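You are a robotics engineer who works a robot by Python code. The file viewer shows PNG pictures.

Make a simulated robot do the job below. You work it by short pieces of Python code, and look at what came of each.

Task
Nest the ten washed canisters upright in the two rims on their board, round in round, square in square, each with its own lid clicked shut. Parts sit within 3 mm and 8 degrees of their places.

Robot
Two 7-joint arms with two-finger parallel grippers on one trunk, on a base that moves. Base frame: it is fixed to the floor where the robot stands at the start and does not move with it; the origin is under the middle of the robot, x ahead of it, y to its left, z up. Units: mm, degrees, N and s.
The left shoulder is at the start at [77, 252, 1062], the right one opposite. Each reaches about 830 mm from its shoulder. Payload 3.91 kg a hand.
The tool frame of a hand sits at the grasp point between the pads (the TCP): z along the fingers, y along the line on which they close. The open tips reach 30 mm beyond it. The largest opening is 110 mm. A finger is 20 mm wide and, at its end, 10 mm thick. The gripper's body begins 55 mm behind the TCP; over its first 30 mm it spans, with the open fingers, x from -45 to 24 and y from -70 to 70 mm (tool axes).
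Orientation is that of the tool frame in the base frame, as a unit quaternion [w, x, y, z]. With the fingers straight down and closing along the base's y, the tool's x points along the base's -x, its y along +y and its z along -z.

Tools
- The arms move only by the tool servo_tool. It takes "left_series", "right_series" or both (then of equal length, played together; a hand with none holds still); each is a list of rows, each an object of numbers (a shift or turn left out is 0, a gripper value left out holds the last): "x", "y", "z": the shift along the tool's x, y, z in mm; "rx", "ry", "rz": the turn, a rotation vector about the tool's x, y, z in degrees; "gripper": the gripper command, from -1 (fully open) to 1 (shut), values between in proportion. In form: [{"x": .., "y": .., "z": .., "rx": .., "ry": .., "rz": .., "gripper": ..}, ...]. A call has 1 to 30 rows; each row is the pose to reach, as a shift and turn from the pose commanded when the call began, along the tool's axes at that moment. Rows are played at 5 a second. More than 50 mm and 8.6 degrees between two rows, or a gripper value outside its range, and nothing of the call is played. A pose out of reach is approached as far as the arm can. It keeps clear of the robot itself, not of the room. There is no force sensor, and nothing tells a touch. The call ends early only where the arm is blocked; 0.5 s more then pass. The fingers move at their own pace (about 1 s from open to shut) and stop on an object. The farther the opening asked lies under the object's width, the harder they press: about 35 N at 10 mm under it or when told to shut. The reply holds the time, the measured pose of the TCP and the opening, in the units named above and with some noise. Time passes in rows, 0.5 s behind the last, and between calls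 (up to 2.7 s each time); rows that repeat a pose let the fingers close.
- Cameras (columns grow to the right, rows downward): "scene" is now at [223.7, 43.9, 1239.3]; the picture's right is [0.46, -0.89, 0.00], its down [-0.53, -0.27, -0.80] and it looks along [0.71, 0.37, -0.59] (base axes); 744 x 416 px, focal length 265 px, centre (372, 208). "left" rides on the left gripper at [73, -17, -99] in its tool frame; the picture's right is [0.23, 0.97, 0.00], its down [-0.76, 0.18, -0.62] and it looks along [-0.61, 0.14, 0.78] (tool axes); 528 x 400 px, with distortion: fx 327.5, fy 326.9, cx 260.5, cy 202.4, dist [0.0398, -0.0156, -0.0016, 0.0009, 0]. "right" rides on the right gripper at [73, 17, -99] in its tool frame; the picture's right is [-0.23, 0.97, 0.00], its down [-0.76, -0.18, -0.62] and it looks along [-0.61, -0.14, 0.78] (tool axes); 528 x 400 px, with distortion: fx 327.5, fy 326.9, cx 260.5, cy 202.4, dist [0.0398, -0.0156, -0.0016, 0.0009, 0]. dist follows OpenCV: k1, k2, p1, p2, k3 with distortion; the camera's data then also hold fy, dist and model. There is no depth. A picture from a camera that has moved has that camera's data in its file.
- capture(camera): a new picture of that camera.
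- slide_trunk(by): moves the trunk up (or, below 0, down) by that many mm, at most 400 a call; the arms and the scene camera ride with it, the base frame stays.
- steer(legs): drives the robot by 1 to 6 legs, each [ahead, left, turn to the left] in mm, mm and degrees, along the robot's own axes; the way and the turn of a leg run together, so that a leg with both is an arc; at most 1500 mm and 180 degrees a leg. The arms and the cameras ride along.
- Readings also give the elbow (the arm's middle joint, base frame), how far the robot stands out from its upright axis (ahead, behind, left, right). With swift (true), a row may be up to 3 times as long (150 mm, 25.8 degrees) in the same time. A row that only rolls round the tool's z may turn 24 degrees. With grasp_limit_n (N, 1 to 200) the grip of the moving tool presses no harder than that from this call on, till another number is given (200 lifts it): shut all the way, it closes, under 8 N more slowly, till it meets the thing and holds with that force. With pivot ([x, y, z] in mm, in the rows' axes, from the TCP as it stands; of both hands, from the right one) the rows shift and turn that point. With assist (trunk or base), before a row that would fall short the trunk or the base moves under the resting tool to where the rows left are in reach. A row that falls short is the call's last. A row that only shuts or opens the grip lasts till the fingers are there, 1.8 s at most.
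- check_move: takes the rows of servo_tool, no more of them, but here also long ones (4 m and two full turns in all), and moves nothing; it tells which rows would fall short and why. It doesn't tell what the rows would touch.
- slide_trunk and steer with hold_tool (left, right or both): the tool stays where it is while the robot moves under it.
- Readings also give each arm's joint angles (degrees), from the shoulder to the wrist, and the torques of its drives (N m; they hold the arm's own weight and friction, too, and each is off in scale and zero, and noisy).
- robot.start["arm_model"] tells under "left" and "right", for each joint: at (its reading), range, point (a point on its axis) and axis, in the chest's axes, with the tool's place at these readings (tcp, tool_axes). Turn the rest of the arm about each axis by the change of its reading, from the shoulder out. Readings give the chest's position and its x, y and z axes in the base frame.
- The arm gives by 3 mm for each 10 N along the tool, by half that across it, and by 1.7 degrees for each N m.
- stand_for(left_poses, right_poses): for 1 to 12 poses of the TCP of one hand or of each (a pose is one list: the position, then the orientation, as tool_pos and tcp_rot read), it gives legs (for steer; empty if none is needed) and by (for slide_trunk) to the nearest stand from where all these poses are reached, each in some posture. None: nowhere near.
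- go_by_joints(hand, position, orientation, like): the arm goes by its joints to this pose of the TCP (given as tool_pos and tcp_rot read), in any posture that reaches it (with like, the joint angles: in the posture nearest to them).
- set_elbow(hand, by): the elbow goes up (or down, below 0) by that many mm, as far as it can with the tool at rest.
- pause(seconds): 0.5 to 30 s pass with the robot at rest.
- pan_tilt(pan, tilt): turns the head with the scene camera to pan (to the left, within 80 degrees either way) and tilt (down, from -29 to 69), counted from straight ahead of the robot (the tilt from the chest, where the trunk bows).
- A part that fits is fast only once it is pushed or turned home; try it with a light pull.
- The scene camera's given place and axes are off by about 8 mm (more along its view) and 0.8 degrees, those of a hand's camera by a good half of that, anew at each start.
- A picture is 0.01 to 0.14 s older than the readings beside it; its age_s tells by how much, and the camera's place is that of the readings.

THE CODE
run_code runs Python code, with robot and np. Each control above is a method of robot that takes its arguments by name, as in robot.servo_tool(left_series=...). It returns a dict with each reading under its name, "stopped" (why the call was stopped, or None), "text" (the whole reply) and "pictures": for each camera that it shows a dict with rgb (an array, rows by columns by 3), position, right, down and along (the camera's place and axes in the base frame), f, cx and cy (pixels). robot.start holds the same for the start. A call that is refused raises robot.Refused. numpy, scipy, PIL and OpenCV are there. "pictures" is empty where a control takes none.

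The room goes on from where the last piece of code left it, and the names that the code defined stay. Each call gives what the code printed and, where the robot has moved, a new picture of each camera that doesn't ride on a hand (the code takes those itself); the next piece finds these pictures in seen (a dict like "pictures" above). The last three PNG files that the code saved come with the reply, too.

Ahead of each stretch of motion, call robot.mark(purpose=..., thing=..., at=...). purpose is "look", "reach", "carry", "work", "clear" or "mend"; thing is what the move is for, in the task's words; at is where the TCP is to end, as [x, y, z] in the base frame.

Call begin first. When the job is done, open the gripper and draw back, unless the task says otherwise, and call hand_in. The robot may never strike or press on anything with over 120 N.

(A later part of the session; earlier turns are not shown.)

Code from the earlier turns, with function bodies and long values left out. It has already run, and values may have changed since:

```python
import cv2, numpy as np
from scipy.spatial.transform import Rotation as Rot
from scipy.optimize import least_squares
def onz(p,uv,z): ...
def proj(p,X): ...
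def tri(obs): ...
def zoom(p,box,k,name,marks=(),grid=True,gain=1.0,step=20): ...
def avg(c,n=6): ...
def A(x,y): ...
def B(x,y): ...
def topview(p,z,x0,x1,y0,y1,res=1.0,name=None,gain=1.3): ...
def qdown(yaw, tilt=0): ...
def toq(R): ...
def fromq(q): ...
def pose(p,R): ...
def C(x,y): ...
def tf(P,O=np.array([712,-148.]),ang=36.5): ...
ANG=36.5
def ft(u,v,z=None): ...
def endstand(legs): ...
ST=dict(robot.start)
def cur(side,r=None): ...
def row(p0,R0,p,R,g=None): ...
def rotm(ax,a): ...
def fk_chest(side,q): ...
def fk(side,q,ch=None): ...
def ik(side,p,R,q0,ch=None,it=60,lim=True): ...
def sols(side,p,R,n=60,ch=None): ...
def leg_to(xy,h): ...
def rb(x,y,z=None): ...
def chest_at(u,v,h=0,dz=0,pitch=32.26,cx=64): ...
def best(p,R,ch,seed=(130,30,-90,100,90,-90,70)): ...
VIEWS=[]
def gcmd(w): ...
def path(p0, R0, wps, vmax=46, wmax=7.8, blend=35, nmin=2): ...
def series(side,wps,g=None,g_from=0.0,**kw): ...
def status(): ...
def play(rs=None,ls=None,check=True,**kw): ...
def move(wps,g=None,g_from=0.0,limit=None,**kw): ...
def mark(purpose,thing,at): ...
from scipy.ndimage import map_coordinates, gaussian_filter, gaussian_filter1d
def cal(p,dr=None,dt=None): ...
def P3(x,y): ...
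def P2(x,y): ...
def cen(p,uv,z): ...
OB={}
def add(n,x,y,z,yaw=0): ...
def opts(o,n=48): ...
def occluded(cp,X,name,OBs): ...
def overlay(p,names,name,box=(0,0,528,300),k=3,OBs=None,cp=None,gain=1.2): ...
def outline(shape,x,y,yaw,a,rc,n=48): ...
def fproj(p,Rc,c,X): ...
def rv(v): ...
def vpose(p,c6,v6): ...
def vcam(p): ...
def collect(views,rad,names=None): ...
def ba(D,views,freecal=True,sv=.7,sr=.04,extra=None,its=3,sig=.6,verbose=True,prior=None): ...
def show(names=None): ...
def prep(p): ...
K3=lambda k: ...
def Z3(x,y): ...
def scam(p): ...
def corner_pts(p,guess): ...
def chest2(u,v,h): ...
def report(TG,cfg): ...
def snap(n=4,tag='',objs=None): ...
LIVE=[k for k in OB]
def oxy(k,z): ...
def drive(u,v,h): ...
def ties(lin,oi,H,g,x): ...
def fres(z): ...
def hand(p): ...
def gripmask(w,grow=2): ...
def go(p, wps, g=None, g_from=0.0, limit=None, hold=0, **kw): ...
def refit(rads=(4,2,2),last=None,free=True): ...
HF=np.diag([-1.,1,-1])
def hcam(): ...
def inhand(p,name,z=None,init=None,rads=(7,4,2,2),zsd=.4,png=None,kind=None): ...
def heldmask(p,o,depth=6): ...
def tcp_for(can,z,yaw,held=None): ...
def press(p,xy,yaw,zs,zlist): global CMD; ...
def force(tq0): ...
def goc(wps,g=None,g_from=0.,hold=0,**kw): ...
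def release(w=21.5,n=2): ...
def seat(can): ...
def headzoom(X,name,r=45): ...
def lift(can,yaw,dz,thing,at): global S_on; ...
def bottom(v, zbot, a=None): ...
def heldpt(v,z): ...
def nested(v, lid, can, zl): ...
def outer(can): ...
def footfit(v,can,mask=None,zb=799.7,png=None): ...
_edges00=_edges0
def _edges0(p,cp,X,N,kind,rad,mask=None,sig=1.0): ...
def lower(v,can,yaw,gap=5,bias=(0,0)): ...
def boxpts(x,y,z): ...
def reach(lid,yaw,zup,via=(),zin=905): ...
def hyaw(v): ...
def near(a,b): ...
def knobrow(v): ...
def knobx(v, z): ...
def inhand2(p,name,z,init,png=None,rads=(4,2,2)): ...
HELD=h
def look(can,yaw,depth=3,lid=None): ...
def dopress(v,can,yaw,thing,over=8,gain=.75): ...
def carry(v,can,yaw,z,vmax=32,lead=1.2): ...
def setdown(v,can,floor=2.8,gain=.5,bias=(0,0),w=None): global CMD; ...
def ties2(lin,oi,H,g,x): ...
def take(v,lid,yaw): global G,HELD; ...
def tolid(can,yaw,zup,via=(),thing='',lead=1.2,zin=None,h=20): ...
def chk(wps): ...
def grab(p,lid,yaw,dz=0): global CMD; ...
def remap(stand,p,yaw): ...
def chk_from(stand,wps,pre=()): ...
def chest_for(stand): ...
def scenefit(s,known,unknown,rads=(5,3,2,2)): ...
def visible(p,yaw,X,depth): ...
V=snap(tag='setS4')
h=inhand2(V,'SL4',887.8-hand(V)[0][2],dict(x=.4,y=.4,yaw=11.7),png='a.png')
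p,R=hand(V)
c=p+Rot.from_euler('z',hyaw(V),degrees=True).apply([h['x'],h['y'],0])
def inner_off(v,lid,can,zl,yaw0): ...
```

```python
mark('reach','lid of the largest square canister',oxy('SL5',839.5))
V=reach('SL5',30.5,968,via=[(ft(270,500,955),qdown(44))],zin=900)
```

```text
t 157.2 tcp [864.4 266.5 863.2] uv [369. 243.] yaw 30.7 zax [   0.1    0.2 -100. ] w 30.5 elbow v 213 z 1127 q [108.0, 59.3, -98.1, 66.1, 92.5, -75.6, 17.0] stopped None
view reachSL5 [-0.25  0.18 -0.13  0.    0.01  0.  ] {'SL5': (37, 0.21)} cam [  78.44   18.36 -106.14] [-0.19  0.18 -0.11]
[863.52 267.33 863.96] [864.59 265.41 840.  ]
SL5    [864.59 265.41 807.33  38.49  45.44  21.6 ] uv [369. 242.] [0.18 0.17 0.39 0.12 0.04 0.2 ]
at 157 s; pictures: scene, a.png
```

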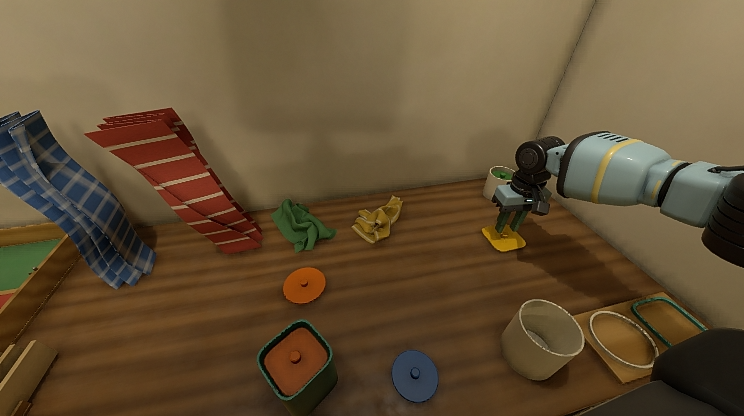

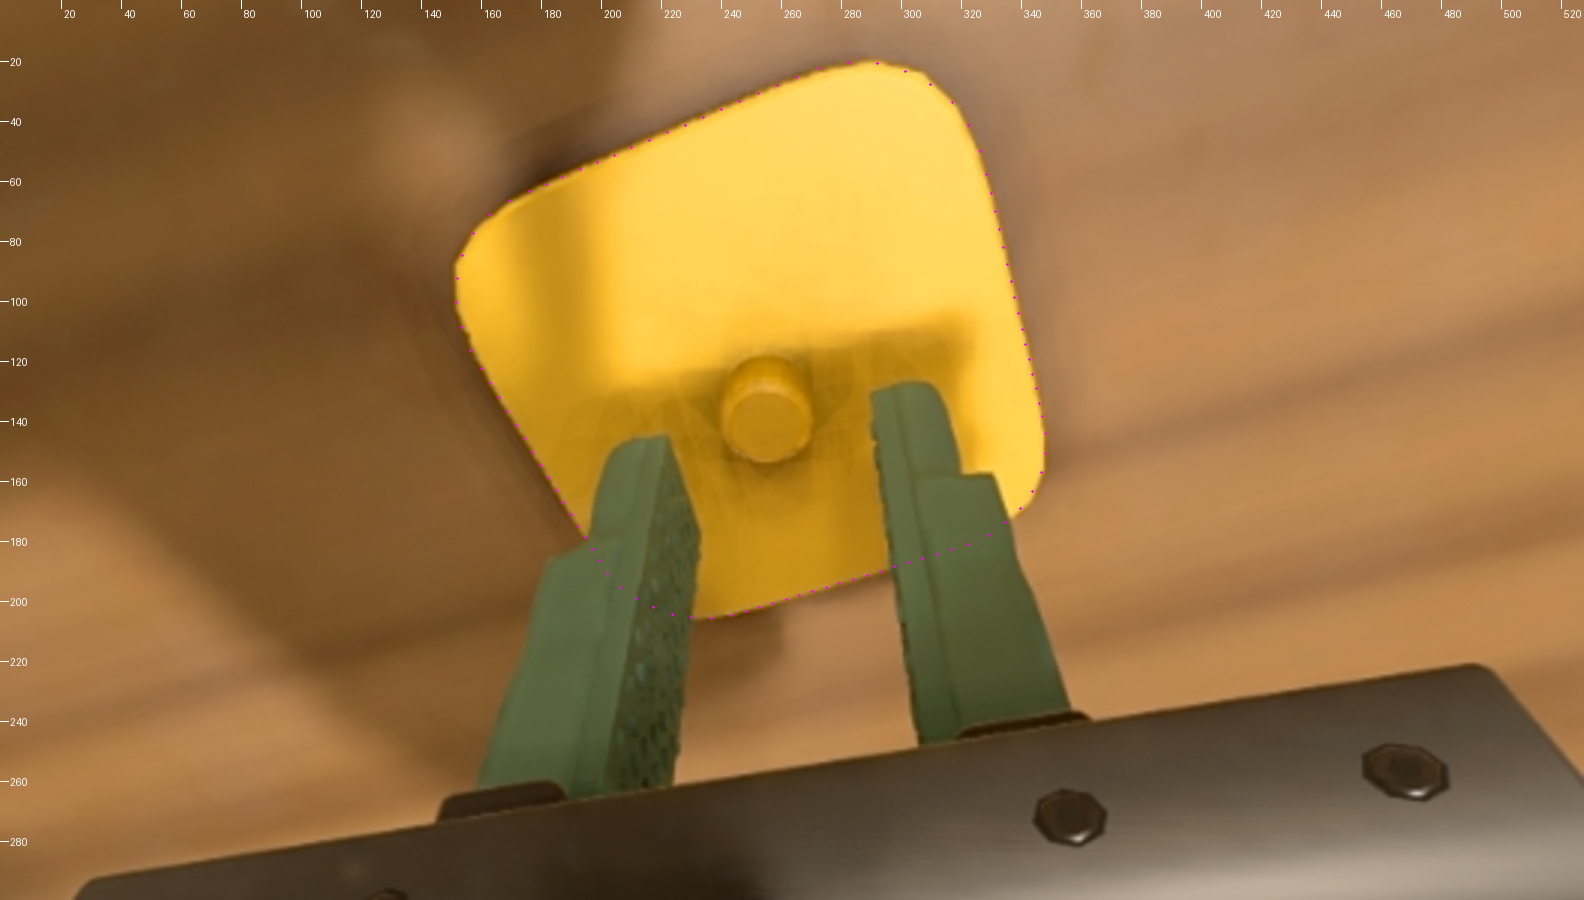

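```python
take(V,'SL5',30.5)
```

```text
t 158.6 tcp [864.5 267.1 840.8] uv [369. 243.] yaw 30.1 zax [  -0.1    0.4 -100. ] w 13.9 elbow v 220 z 1123 q [106.7, 58.0, -100.7, 63.8, 94.0, -72.1, 16.4] stopped None
hand [864.1  266.88 840.49]
in hand SL5 [-0.75  0.24  8.43] n 69 mad 0.52
z -33.287715578022585 expected yaw 8.292632259311734 knob -0.7083343358163038
at 159 s; pictures: scene, b.png
```

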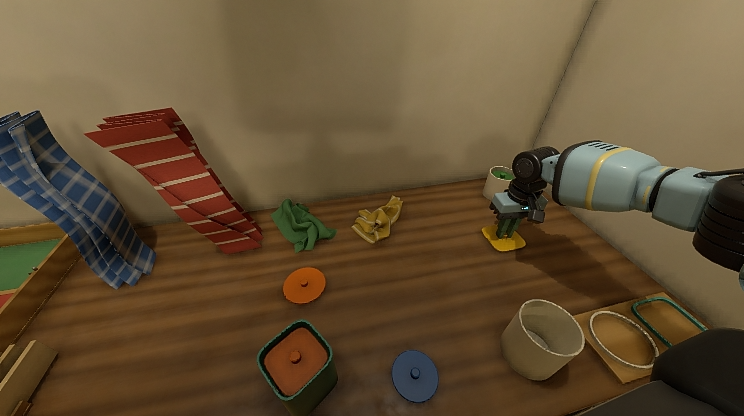

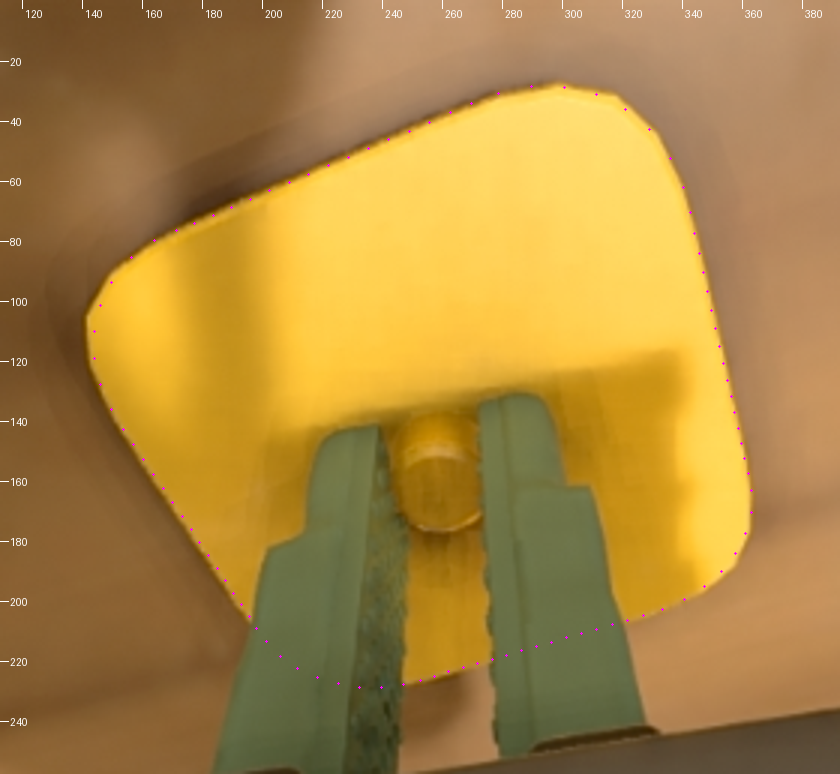

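```python
Y=near(OB['S5']['yaw']-HELD['yaw'],60); print(Y,seat('S5'))
tolid('S5',Y,900,via=[(ft(265,520,975),qdown(47))],thing='lid on the largest square canister',lead=0.,zin=980)
V=look('S5',Y,lid='SL5'); footfit(V,'S5')
```

```text
60.43920430971011 938.3857422114954
t 162.6 tcp [374.8 565.3 957.3] uv [153. 774.] yaw 60.5 zax [   0.3   -0.5 -100. ] w 13.9 elbow v 471 z 1175 q [118.9, 9.7, -95.2, 107.9, 92.3, -84.8, 78.4] stopped None
in hand SL5 [-0.8   0.23  8.24] n 70 mad 0.60
view overS5 [0. 0. 0. 0. 0. 0.] {} cam [  78.44   18.36 -106.14] [-0.19  0.18 -0.11]
hand [374.32 564.77 958.48] yaw 60.6 held at [373.87 564.08 925.19] held yaw 68.8 seat 938.3844893273221
S5     [372.27 563.84 902.9  -21.17  43.82  21.64] uv [150. 774.] [0.28 0.34 0.49 0.22 0.11 0.38]
foot S5 [371.79 564.26 -19.53] rim fit [372.27 563.84 -21.17] 9 0.14
at 163 s; pictures: scene, a.png
```

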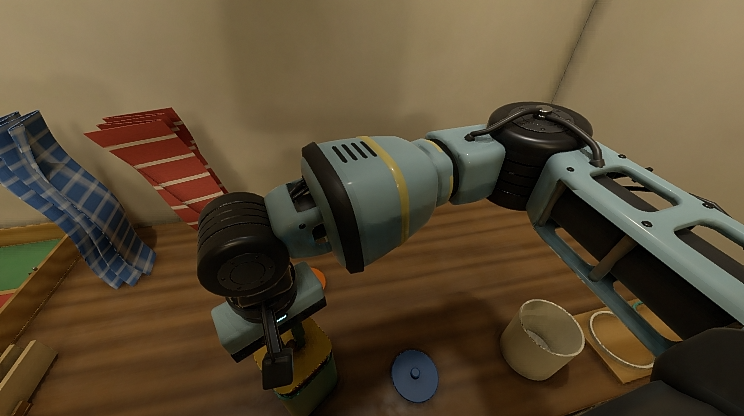

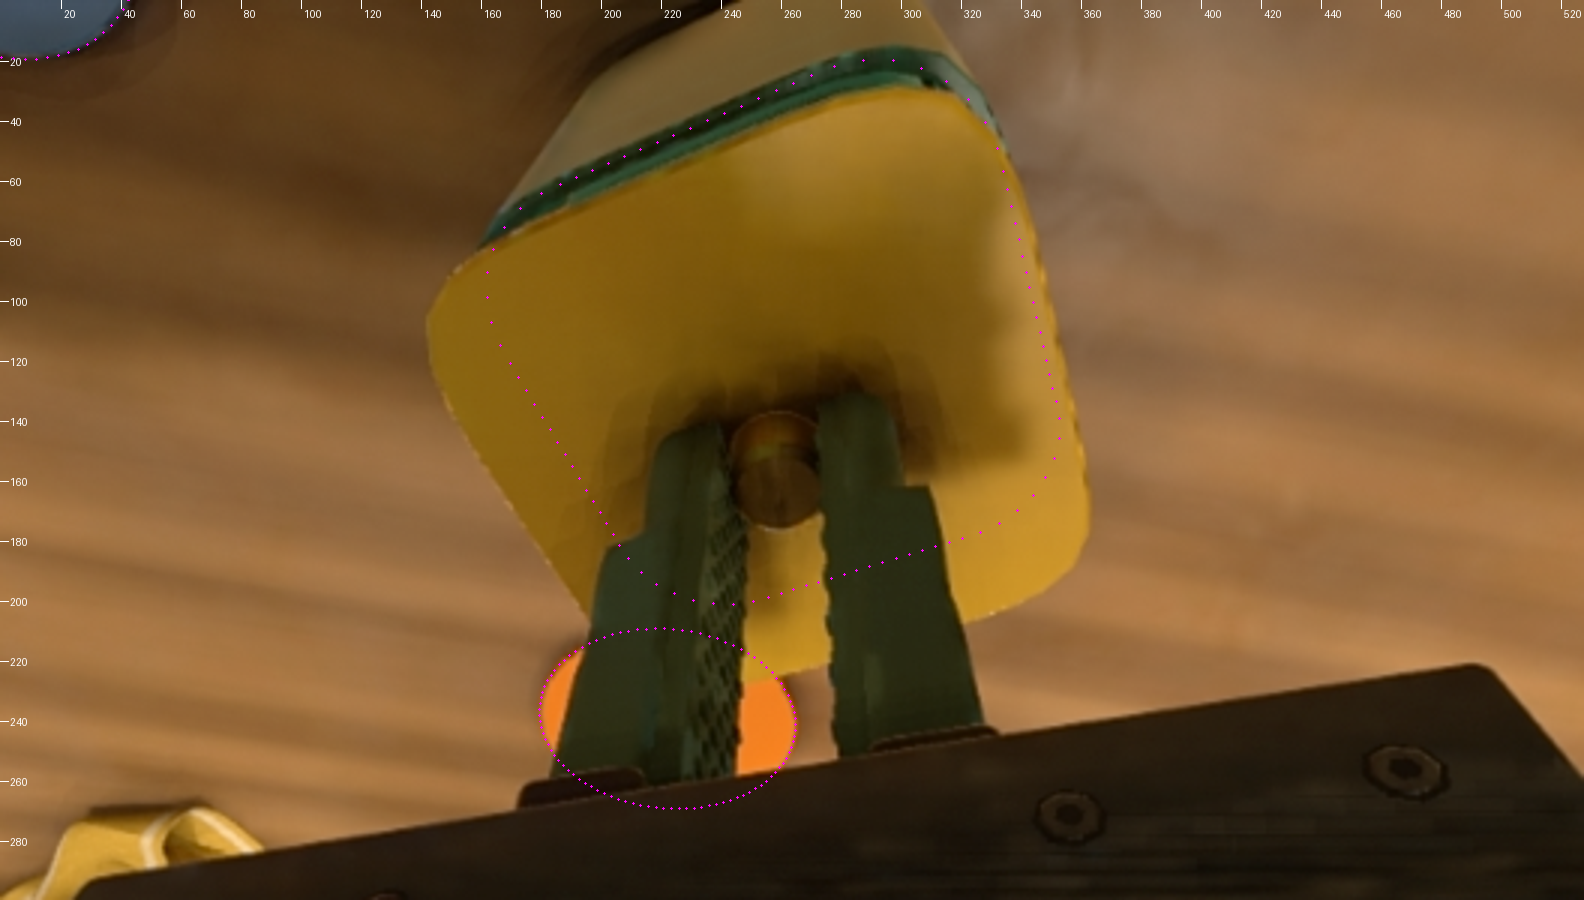

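```python
OB['S5'].update(x=372.1,y=563.9)
V=dopress(V,'S5',60.8,'press the lid on the largest square canister',gain=.7)
```

```text
shift [-1.8  -0.17]
t 164.0 tcp [373.1 564.2 938.1] uv [151. 774.] yaw 60.4 zax [   0.6    0.6 -100. ] w 13.8 elbow v 472 z 1167 q [117.4, 9.4, -97.5, 107.9, 89.8, -82.5, 79.0] stopped None
force [ -2.53   1.64 -18.4 ]
view pressedS5 [0. 0. 0. 0. 0. 0.] {} cam [  78.44   18.36 -106.14] [-0.19  0.18 -0.11]
hand [372.93 564.04 938.3 ] held [372.44 563.64 905.01] can [372.27 563.84 905.1 ]
at 164 s; pictures: scene, a.png, b.png
```

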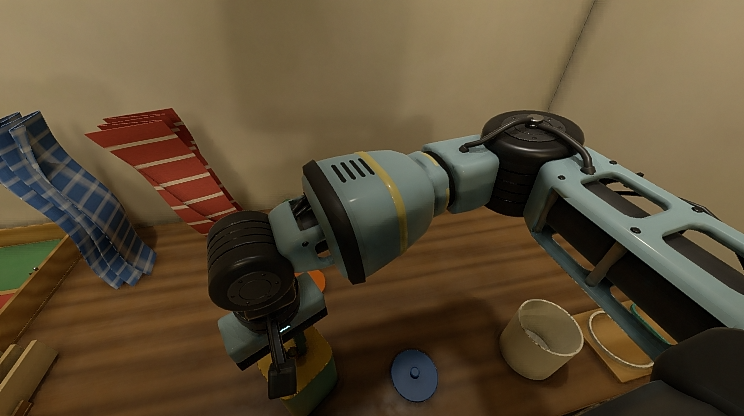

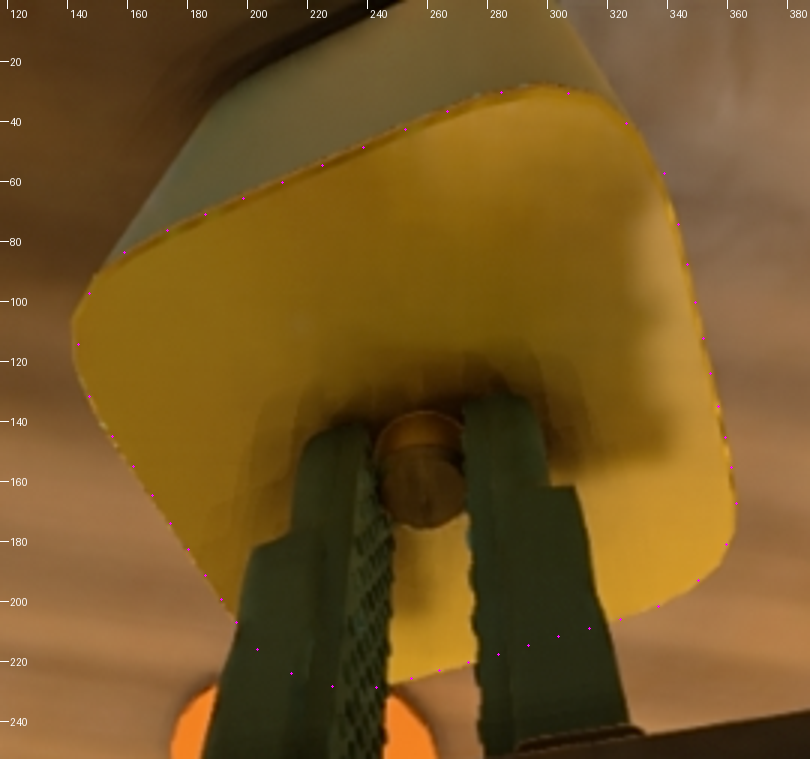

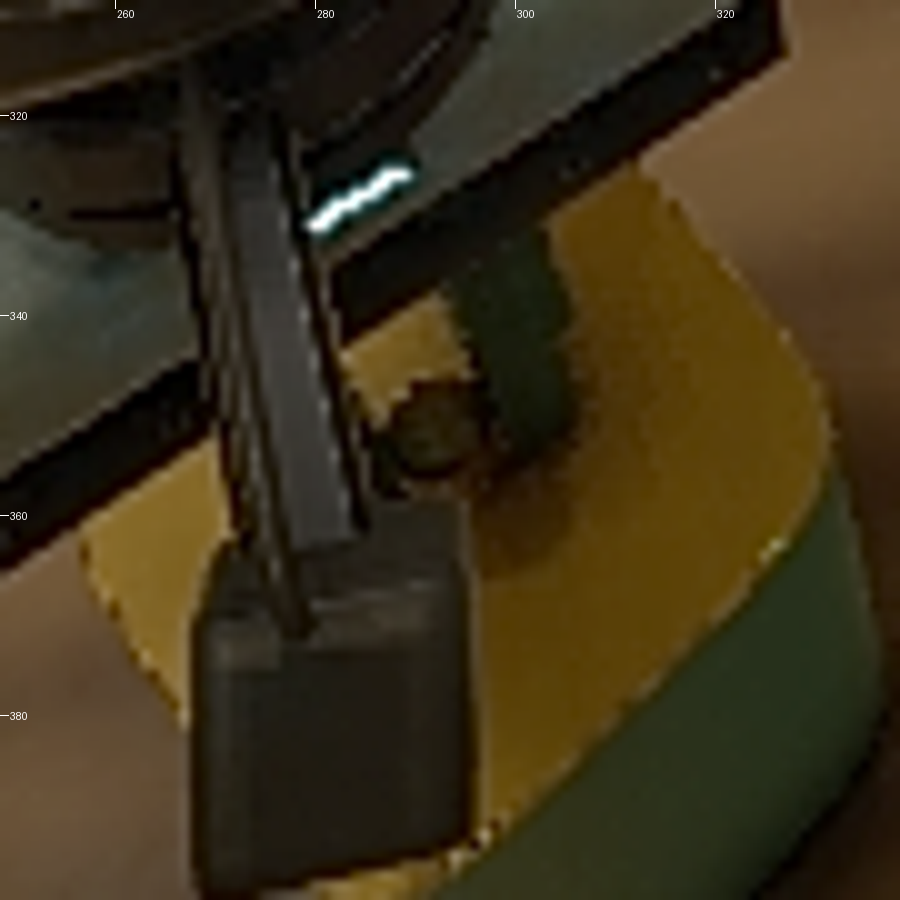

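```python
V=lift('S5',60.6,42,'square nest into the square rim',[735.6,-47.5,947]); bottom(V,-(S_on-799.7)); print(S_on,ST['right_joint torques'])
```

```text
t 165.3 tcp [372.4 564.3 977.2] uv [151. 775.] yaw 60.7 zax [   0.1    0.5 -100. ] w 13.9 elbow v 468 z 1189 q [120.5, 10.1, -93.3, 108.6, 94.3, -85.9, 78.7] stopped None
view liftS5 [0. 0. 0. 0. 0. 0.] {} cam [  78.44   18.36 -106.14] [-0.19  0.18 -0.11]
hand [373.24 563.6  978.04]
foot in hand [-2.47  5.62] lid -0.8023102717251324 0.2257279981669243 10 0.19
938.3004081998497 [16.02, 0.03, 8.74, -0.31, 0.09, -0.26, -0.05]
at 165 s; pictures: scene, a.png, b.png
```

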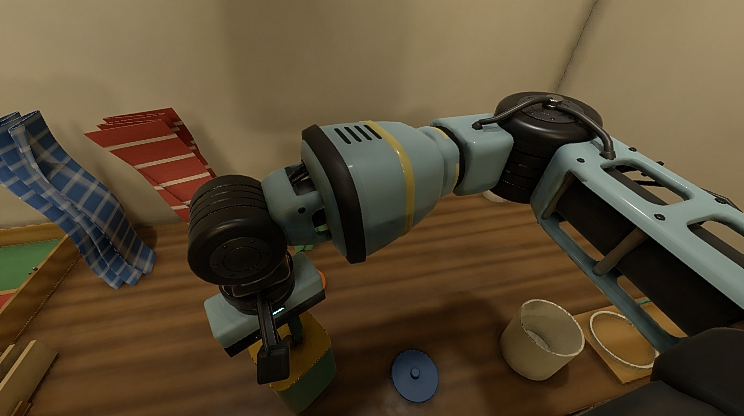

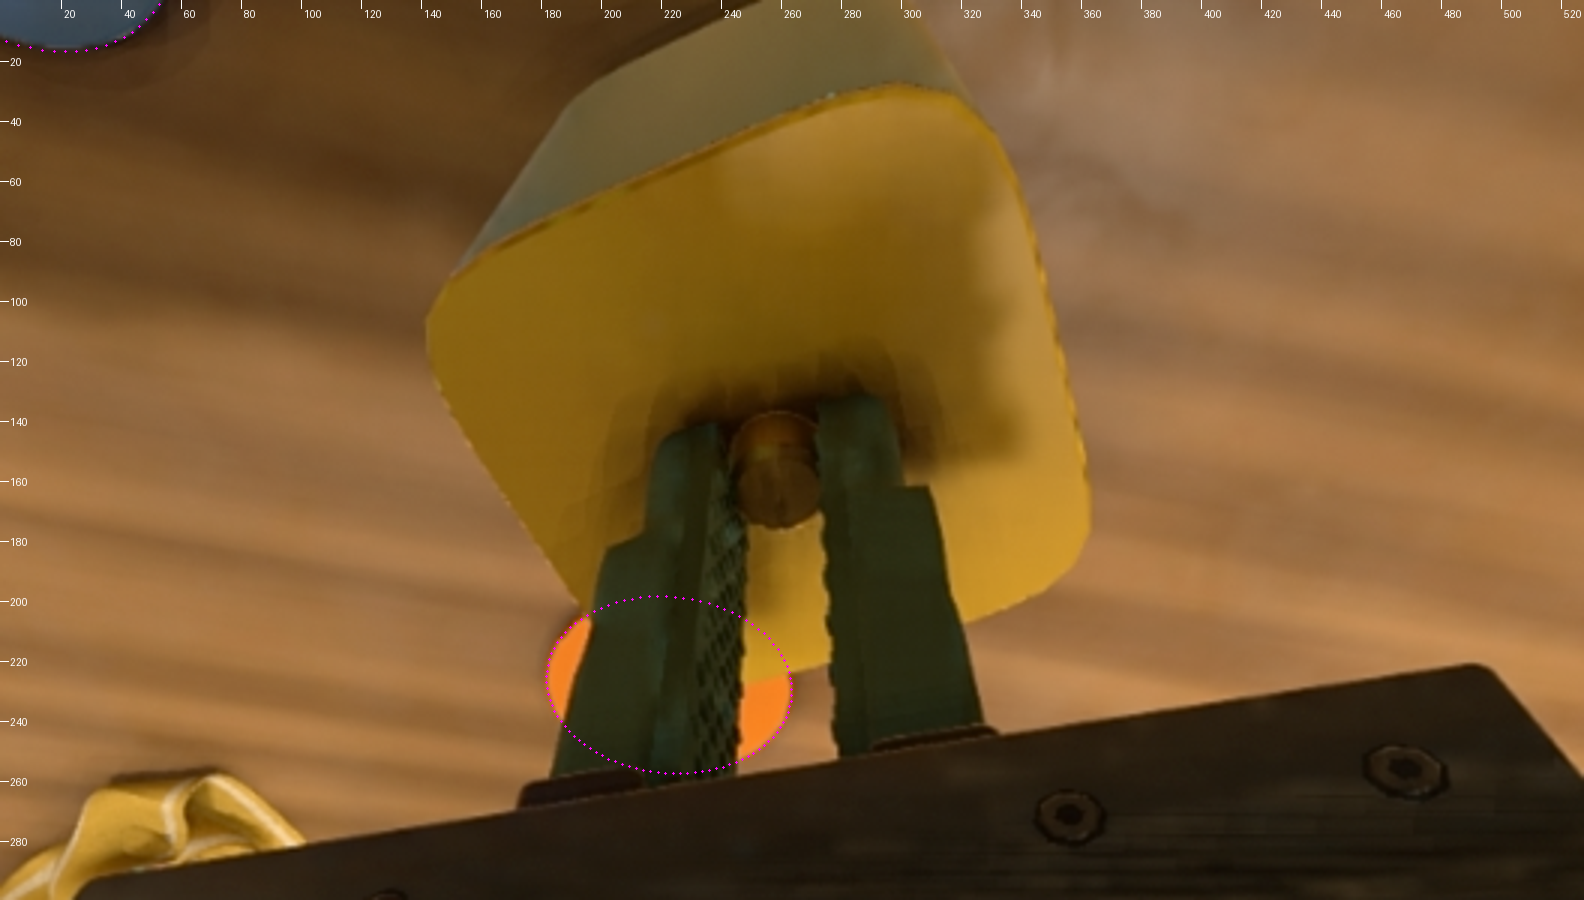

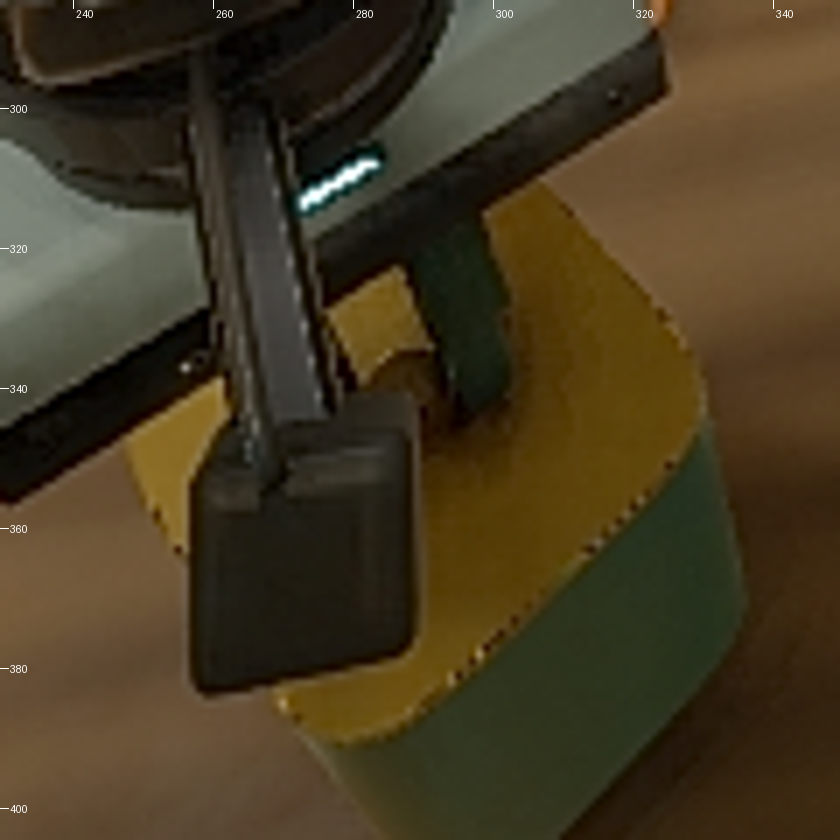

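```python
for i,nm in ((3,'a.png'),(2,'b.png')):
    v=VIEWS[i]; uv=proj(vcam(v),np.r_[opts(OB['ringS'])[0],opts(OB['ringR'])[0]]); lo=np.maximum(uv.min(0)-40,0).astype(int); hi=np.minimum(uv.max(0)+40,[528,400]).astype(int)
    print(i,lo,hi); overlay(v,['ringS','ringR'],nm,box=(lo[0],lo[1],hi[0],hi[1]),k=int(1300/(hi-lo).max()))
for i,v in enumerate(VIEWS):
    if '_D' in v:
        n={d[1]:len(d[2]) for d in v['_D'] if d[1].startswith('ring')}
        if n: print(i,v['tag'],n)
```

```text
3 [2 4] [246 231]
2 [0 0] [161 195]
0 R3p {'ringR': 15}
1 R4p {'ringR': 32}
2 R5p {'ringR': 48, 'ringS': 20}
3 R6p {'ringR': 48, 'ringS': 32}
10 V6 {'ringS': 25}
11 V7 {'ringS': 23}
12 V8 {'ringS': 21}
13 V9 {'ringS': 27}
14 V10 {'ringR': 23, 'ringS': 34}
15 V11 {'ringR': 15, 'ringS': 16}
16 V12 {'ringR': 22, 'ringS': 30}
20 liftR2 {'ringS': 13}
46 liftS2@ {'ringR': 21, 'ringS': 19}
61 rear1 {'ringS': 15}
at 165 s; pictures: a.png, b.png
```

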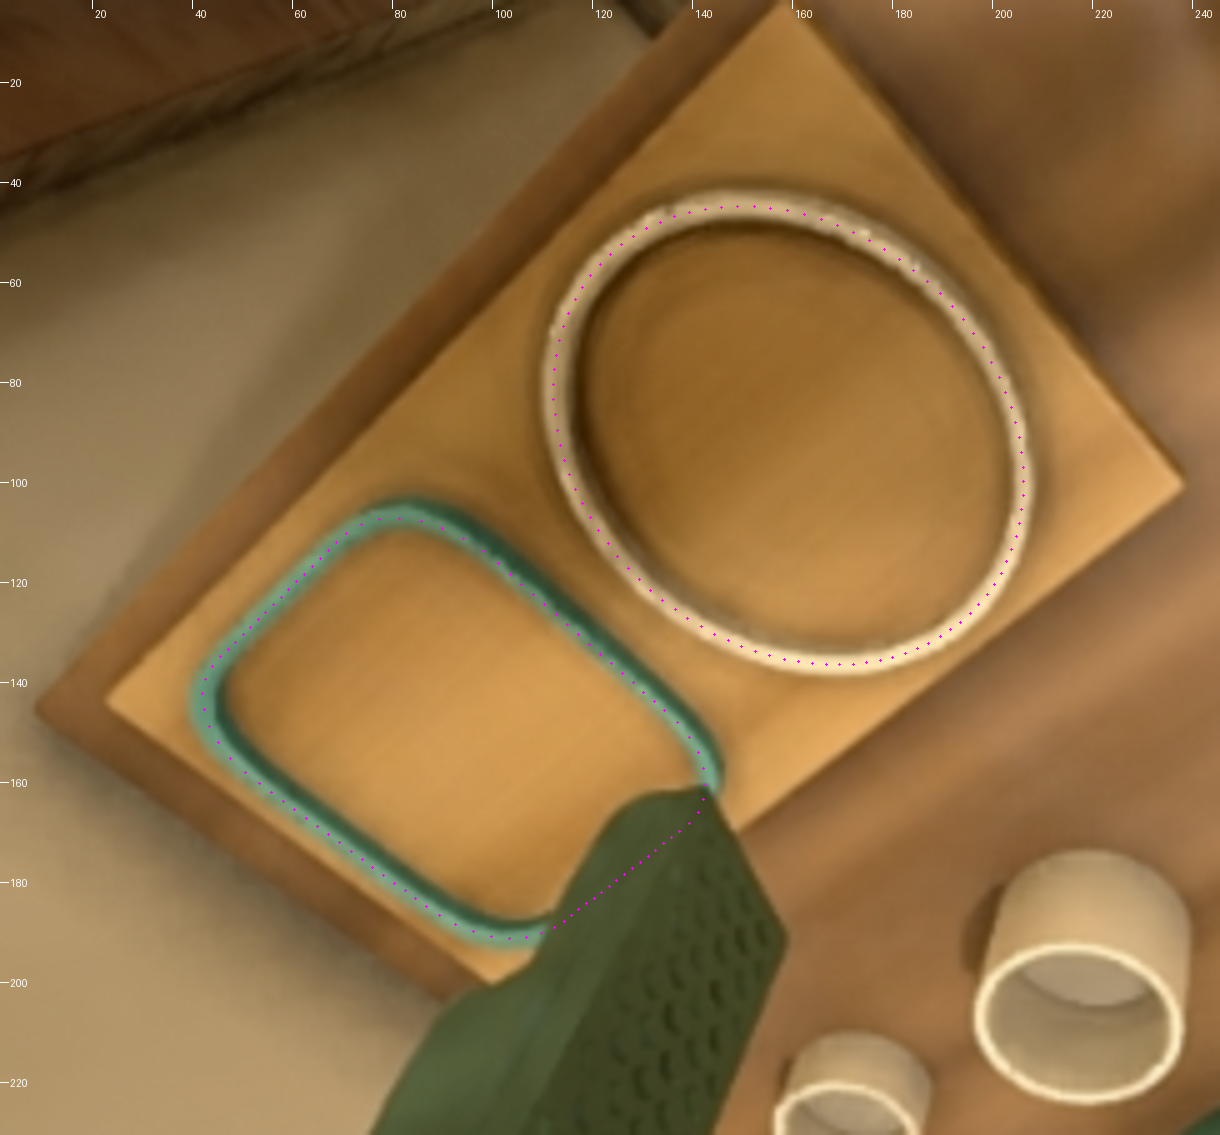

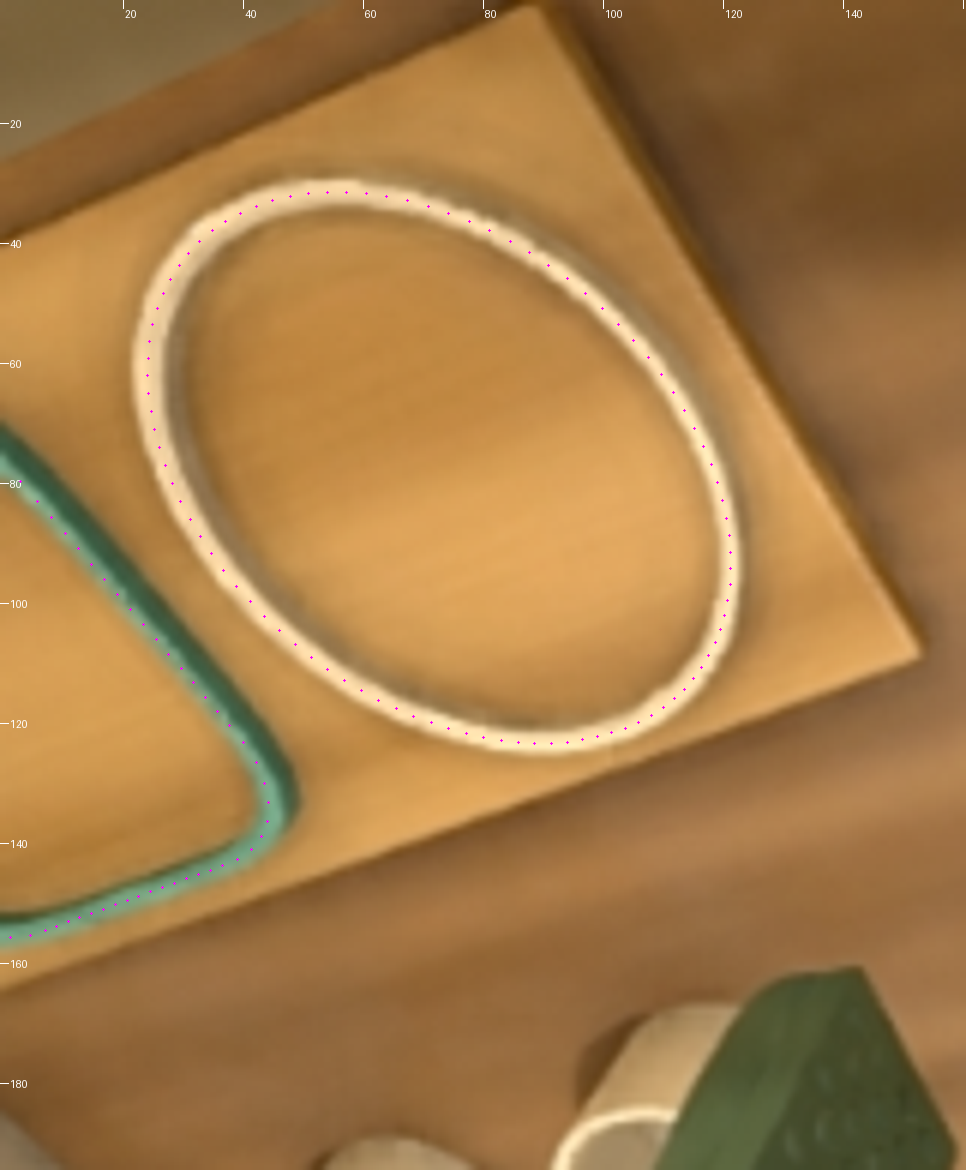

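```python
def rect(q,n=30):
    u0,u1,v0,v1,z,th=q; t=(np.arange(n)+.5)/n; X=[];N=[]
    c=np.array([(u0+u1)/2,(v0+v1)/2]); M=rotm(np.array([0,0,1.]),np.radians(th))[:2,:2]; W=rotm(np.array([0,0,1.]),np.radians(ANG+th))[:2,:2]
    for a,b,nn in (((u0,v0),(u0,v1),(-1,0)),((u1,v0),(u1,v1),(1,0)),((u0,v0),(u1,v0),(0,-1)),((u0,v1),(u1,v1),(0,1))):
        for s in t:
            p=M@(np.array(a)*(1-s)+np.array(b)*s-c)+c; X.append(ft(p[0],p[1],z)); N.append(np.r_[W@nn,0])
    return np.array(X),np.array(N)
for px,i in (((238.8,100.3),3),((153.2,108.5),2),((22.5,143.8),3),((111,61),61)):
    print([tf(onz(vcam(VIEWS[i]),np.array([px]),z)[0]).round(1) for z in (806,810)])
q=np.array([16,141,4,251,809,.2]); vs=[VIEWS[i] for i in (1,2,3,10,13,14,16,46,61)]
for rad in (6,3,2,2):
    X,N=rect(q); D=[]
    for v in vs:
        cp=vcam(v); e,n,ok=_edges00(v,cp,X,N,'grad',rad,v['mask']); ok&=~occluded(cp,X,'b',{k:OB[k] for k in v['objs']})
        ok&=((cp['position']-X)*N).sum(1)<0
        D.append((cp,e,n,ok))
    f=lambda q:np.concatenate([((proj(cp,rect(q)[0][ok])-e[ok])*n[ok]).sum(1) for cp,e,n,ok in D if ok.any()])
    s=least_squares(lambda x:np.r_[f(x),(x-q)*.02],q,loss='soft_l1',f_scale=.4); q=s.x; print(q,len(s.fun),np.median(abs(s.fun)))
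print(tf(oxy('ringS',0)),tf(oxy('ringR',0)))
```

```text
[array([138.5, 250.5]), array([137.4, 251.7])]
[array([138.3, 249.6]), array([137.2, 251.4])]
[array([19.5, -2.5]), array([19.7,  1.4])]
[array([138.7,   0.6]), array([138.3,   2.6])]
[ 18.72 138.26   2.   253.01 810.29   0.24] 243 0.12089494737970824
[ 18.77 138.2    2.1  253.36 810.58   0.25] 249 0.10282918849425932
[ 18.79 138.17   2.19 253.35 810.74   0.25] 246 0.09655220676663642
[ 18.79 138.17   2.19 253.38 810.74   0.25] 246 0.10086225312544404
[78.77 66.7 ] [ 78.3  188.54]
at 165 s; pictures: none, as the robot has not moved
```

```python
def prismfit(v,zbot,png=None,rads=(4,2,2)):
    cp=hcam(); c=cp['position']; img=v['rgb'].astype(np.float32); o=HELD; q=np.array([o['x'],o['y']],float)
    def model(q):
        P,N=outline(o['shape'],o['x'],o['y'],o['yaw'],o['a'],o['rc'],384); d=q-[o['x'],o['y']]
        def at(i,t): return np.c_[P[i]+np.outer(t,d),o['z']+(zbot-o['z'])*t]
        dd=c[:2]-P; fac=(N*dd).sum(1)/np.linalg.norm(dd,axis=1); ii=np.where(fac>.2)[0][::2]
        X=[at(ii,np.ones(len(ii)))]; T=[np.c_[-N[ii,1],N[ii,0],np.zeros(len(ii))]]
        ang=np.arctan2(*(P-c[:2]).T[::-1]); t=np.linspace(.3,.93,25)
        for i in (ang.argmin(),ang.argmax()): X.append(at(np.full(25,i),t)); T.append(np.tile([0,0,1.],(25,1)))
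        return np.concatenate(X),np.concatenate(T)
    for rad in rads:
        X,T=model(q); uv=proj(cp,X); t=proj(cp,X+.3*T)-uv; t/=np.linalg.norm(t,axis=1)[:,None]; n=np.c_[t[:,1],-t[:,0]]
        s=np.arange(-rad-3,rad+3.01,.1); prof=0
        for dt in (-1,0,1):
            G=uv[:,None]+n[:,None]*s[None,:,None]+t[:,None]*dt; prof=prof+cv2.remap(img,G[...,0].astype(np.float32),G[...,1].astype(np.float32),cv2.INTER_CUBIC,borderMode=cv2.BORDER_REPLICATE)/3
        g=np.sqrt((gaussian_filter1d(prof,8,axis=1,order=1)**2).sum(2))*10; g[:,abs(s)>rad]=0; j=g.argmax(1); e=uv+n*s[j][:,None]
        ok=(g.max(1)>2)&(abs(s[j])<rad-.15)&(uv[:,1]>2.5)
        sol=least_squares(lambda x:np.r_[((proj(cp,model(x)[0])-e)*n).sum(1)[ok],(x-q)*.05],q,loss='soft_l1',f_scale=.4); q=sol.x
    r=((proj(cp,model(q)[0])-e)*n).sum(1); print('foot in hand',q,'n',ok[:-50].sum(),ok[-50:-25].sum(),ok[-25:].sum(),'res',[np.median(r[k][ok[k]]).round(2) if ok[k].any() else None for k in (slice(0,-50),slice(-50,-25),slice(-25,None))])
    if png: zoom(v,(130,0,370,130),6,png,marks=[proj(cp,model(q)[0])],gain=1.6)
    return q
prismfit(VIEWS[-2],-(S_on-799.9),'a.png'); prismfit(VIEWS[-1],-(S_on-799.9),'b.png')
p,R=hand(VIEWS[-2]); print(HF@R.inv().apply(oxy('S5',799.9)-p))
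print(inhand2(V,'SL5',HELD['z'],dict(x=HELD['x'],y=HELD['y'],yaw=HELD['yaw'])))
```

```text
foot in hand [-1.82  0.04] n 25 25 23 res [np.float64(-0.39), np.float64(0.7), np.float64(-0.2)]
foot in hand [-1.59 -0.67] n 25 25 22 res [np.float64(-0.1), np.float64(0.2), np.float64(0.04)]
[  -1.37    0.48 -138.39]
in hand SL5 [-0.62  0.44  8.99] n 69 mad 0.57
{'shape': 'S', 'kind': 'lid', 'x': -0.6247301445814268, 'y': 0.4396150590764311, 'z': np.float64(-33.287715578022585), 'yaw': 8.990998444262972, 'a': 45.3, 'rc': 21.743999999999996, 'sd': array([0.18, 0.17, 0.39, 0.12, 0.04, 0.2 ])}
at 165 s; pictures: a.png, b.png
```

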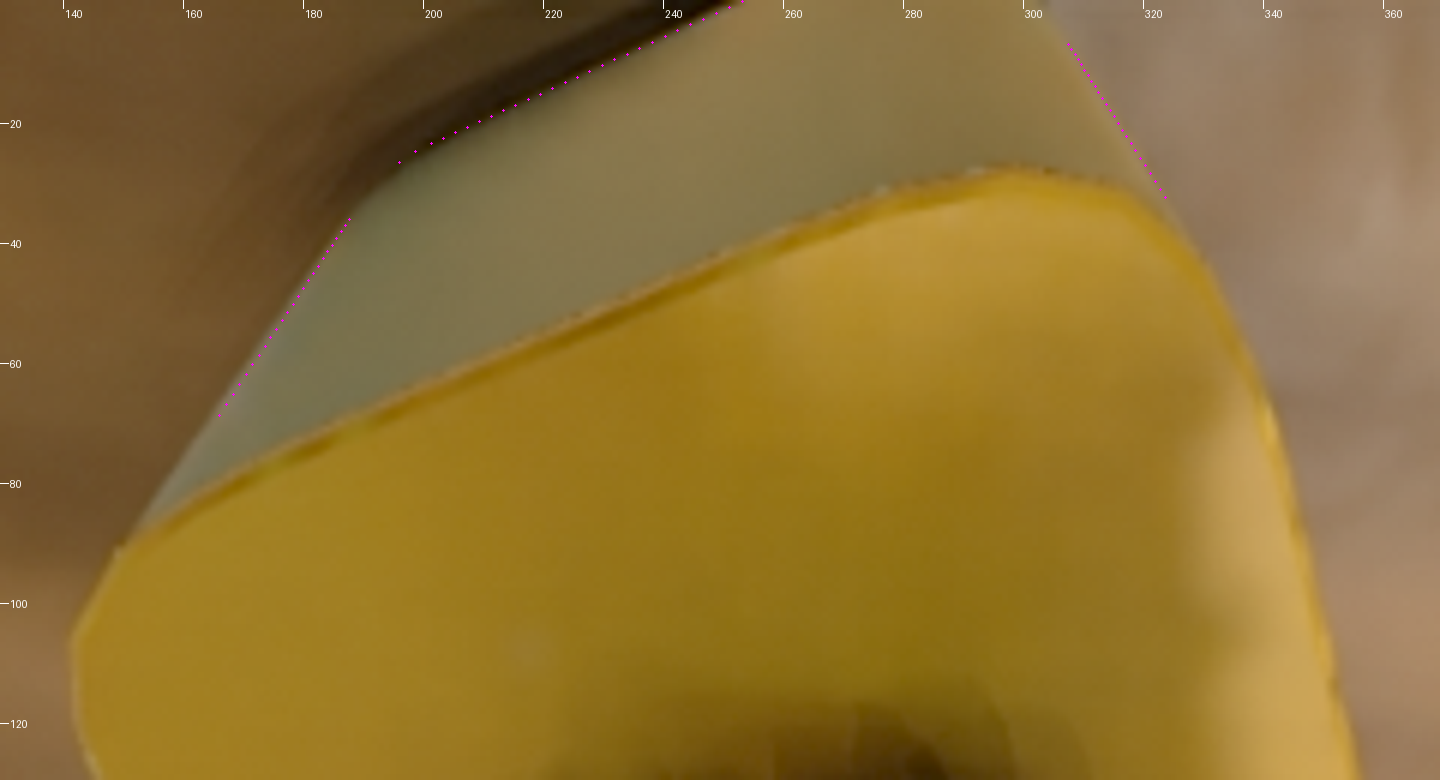

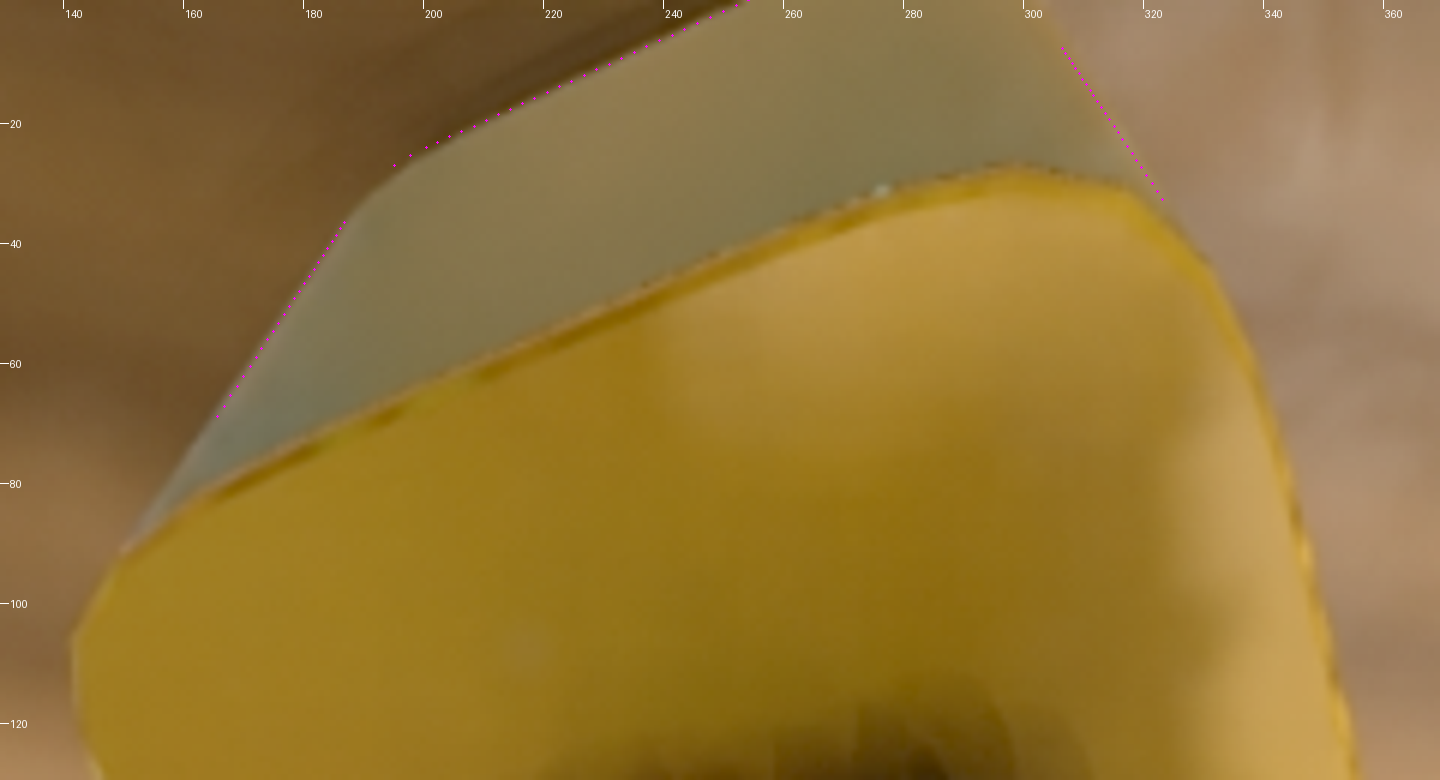

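```python
FOOT=np.array([-1.5,-.2]); HELD.update(x=-.7,y=.3,yaw=8.6); Y=OB['ringS']['yaw']-HELD['yaw']; print(Y)
def tcp_foot(can,z,yaw,bias=(0,0)): return oxy(can,z)+np.r_[bias,0]-Rot.from_euler('z',yaw,degrees=True).apply([*FOOT,0])
t=tcp_foot('ringS',S_on+18.6+7,Y)
wps=[(ft(275,500,980),qdown(48)),(ft(255,290,980),qdown(37)),(t+ft(30,22,14)-ft(0,0,0),qdown(Y)),(t,qdown(Y))]
P=path(*hand(V),wps,vmax=36,blend=100); print(len(P),min(np.linalg.norm(q[:2]-oxy('R5',0)[:2]) for q,R,s in P))
go(V,wps,vmax=36,blend=100)
V=snap(tag='overringS'); heldmask(V,HELD,106); refit(); print(hand(V)[0],hyaw(V),'want',t); overlay(V,LIVE,'a.png'); prismfit(V,-(S_on-799.9)); headzoom(oxy('ringS',840),'b.png',60)
```

```text
28.13333965575343
25 157.75881697544753
t 171.3 tcp [735.7 -46.1 963.8] uv [80. 68.] yaw 28.1 zax [   0.2   -0.1 -100. ] w 13.9 elbow v 144 z 1138 q [125.2, 112.9, -96.5, 99.4, 86.4, -93.8, -0.5] stopped None
view overringS [ 0.49  0.13  0.21  0.01 -0.02 -0.01] {'ringR': (24, 0.05)} cam [  78.44   18.33 -106.15] [-0.19  0.18 -0.1 ]
[736.4  -46.17 964.1 ] 28.25896049478828 want [736.87 -46.64 963.9 ]
foot in hand [-1.83 -0.  ] n 25 25 21 res [np.float64(-0.2), np.float64(0.6), np.float64(-0.2)]
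at 171 s; pictures: scene, a.png, b.png
```

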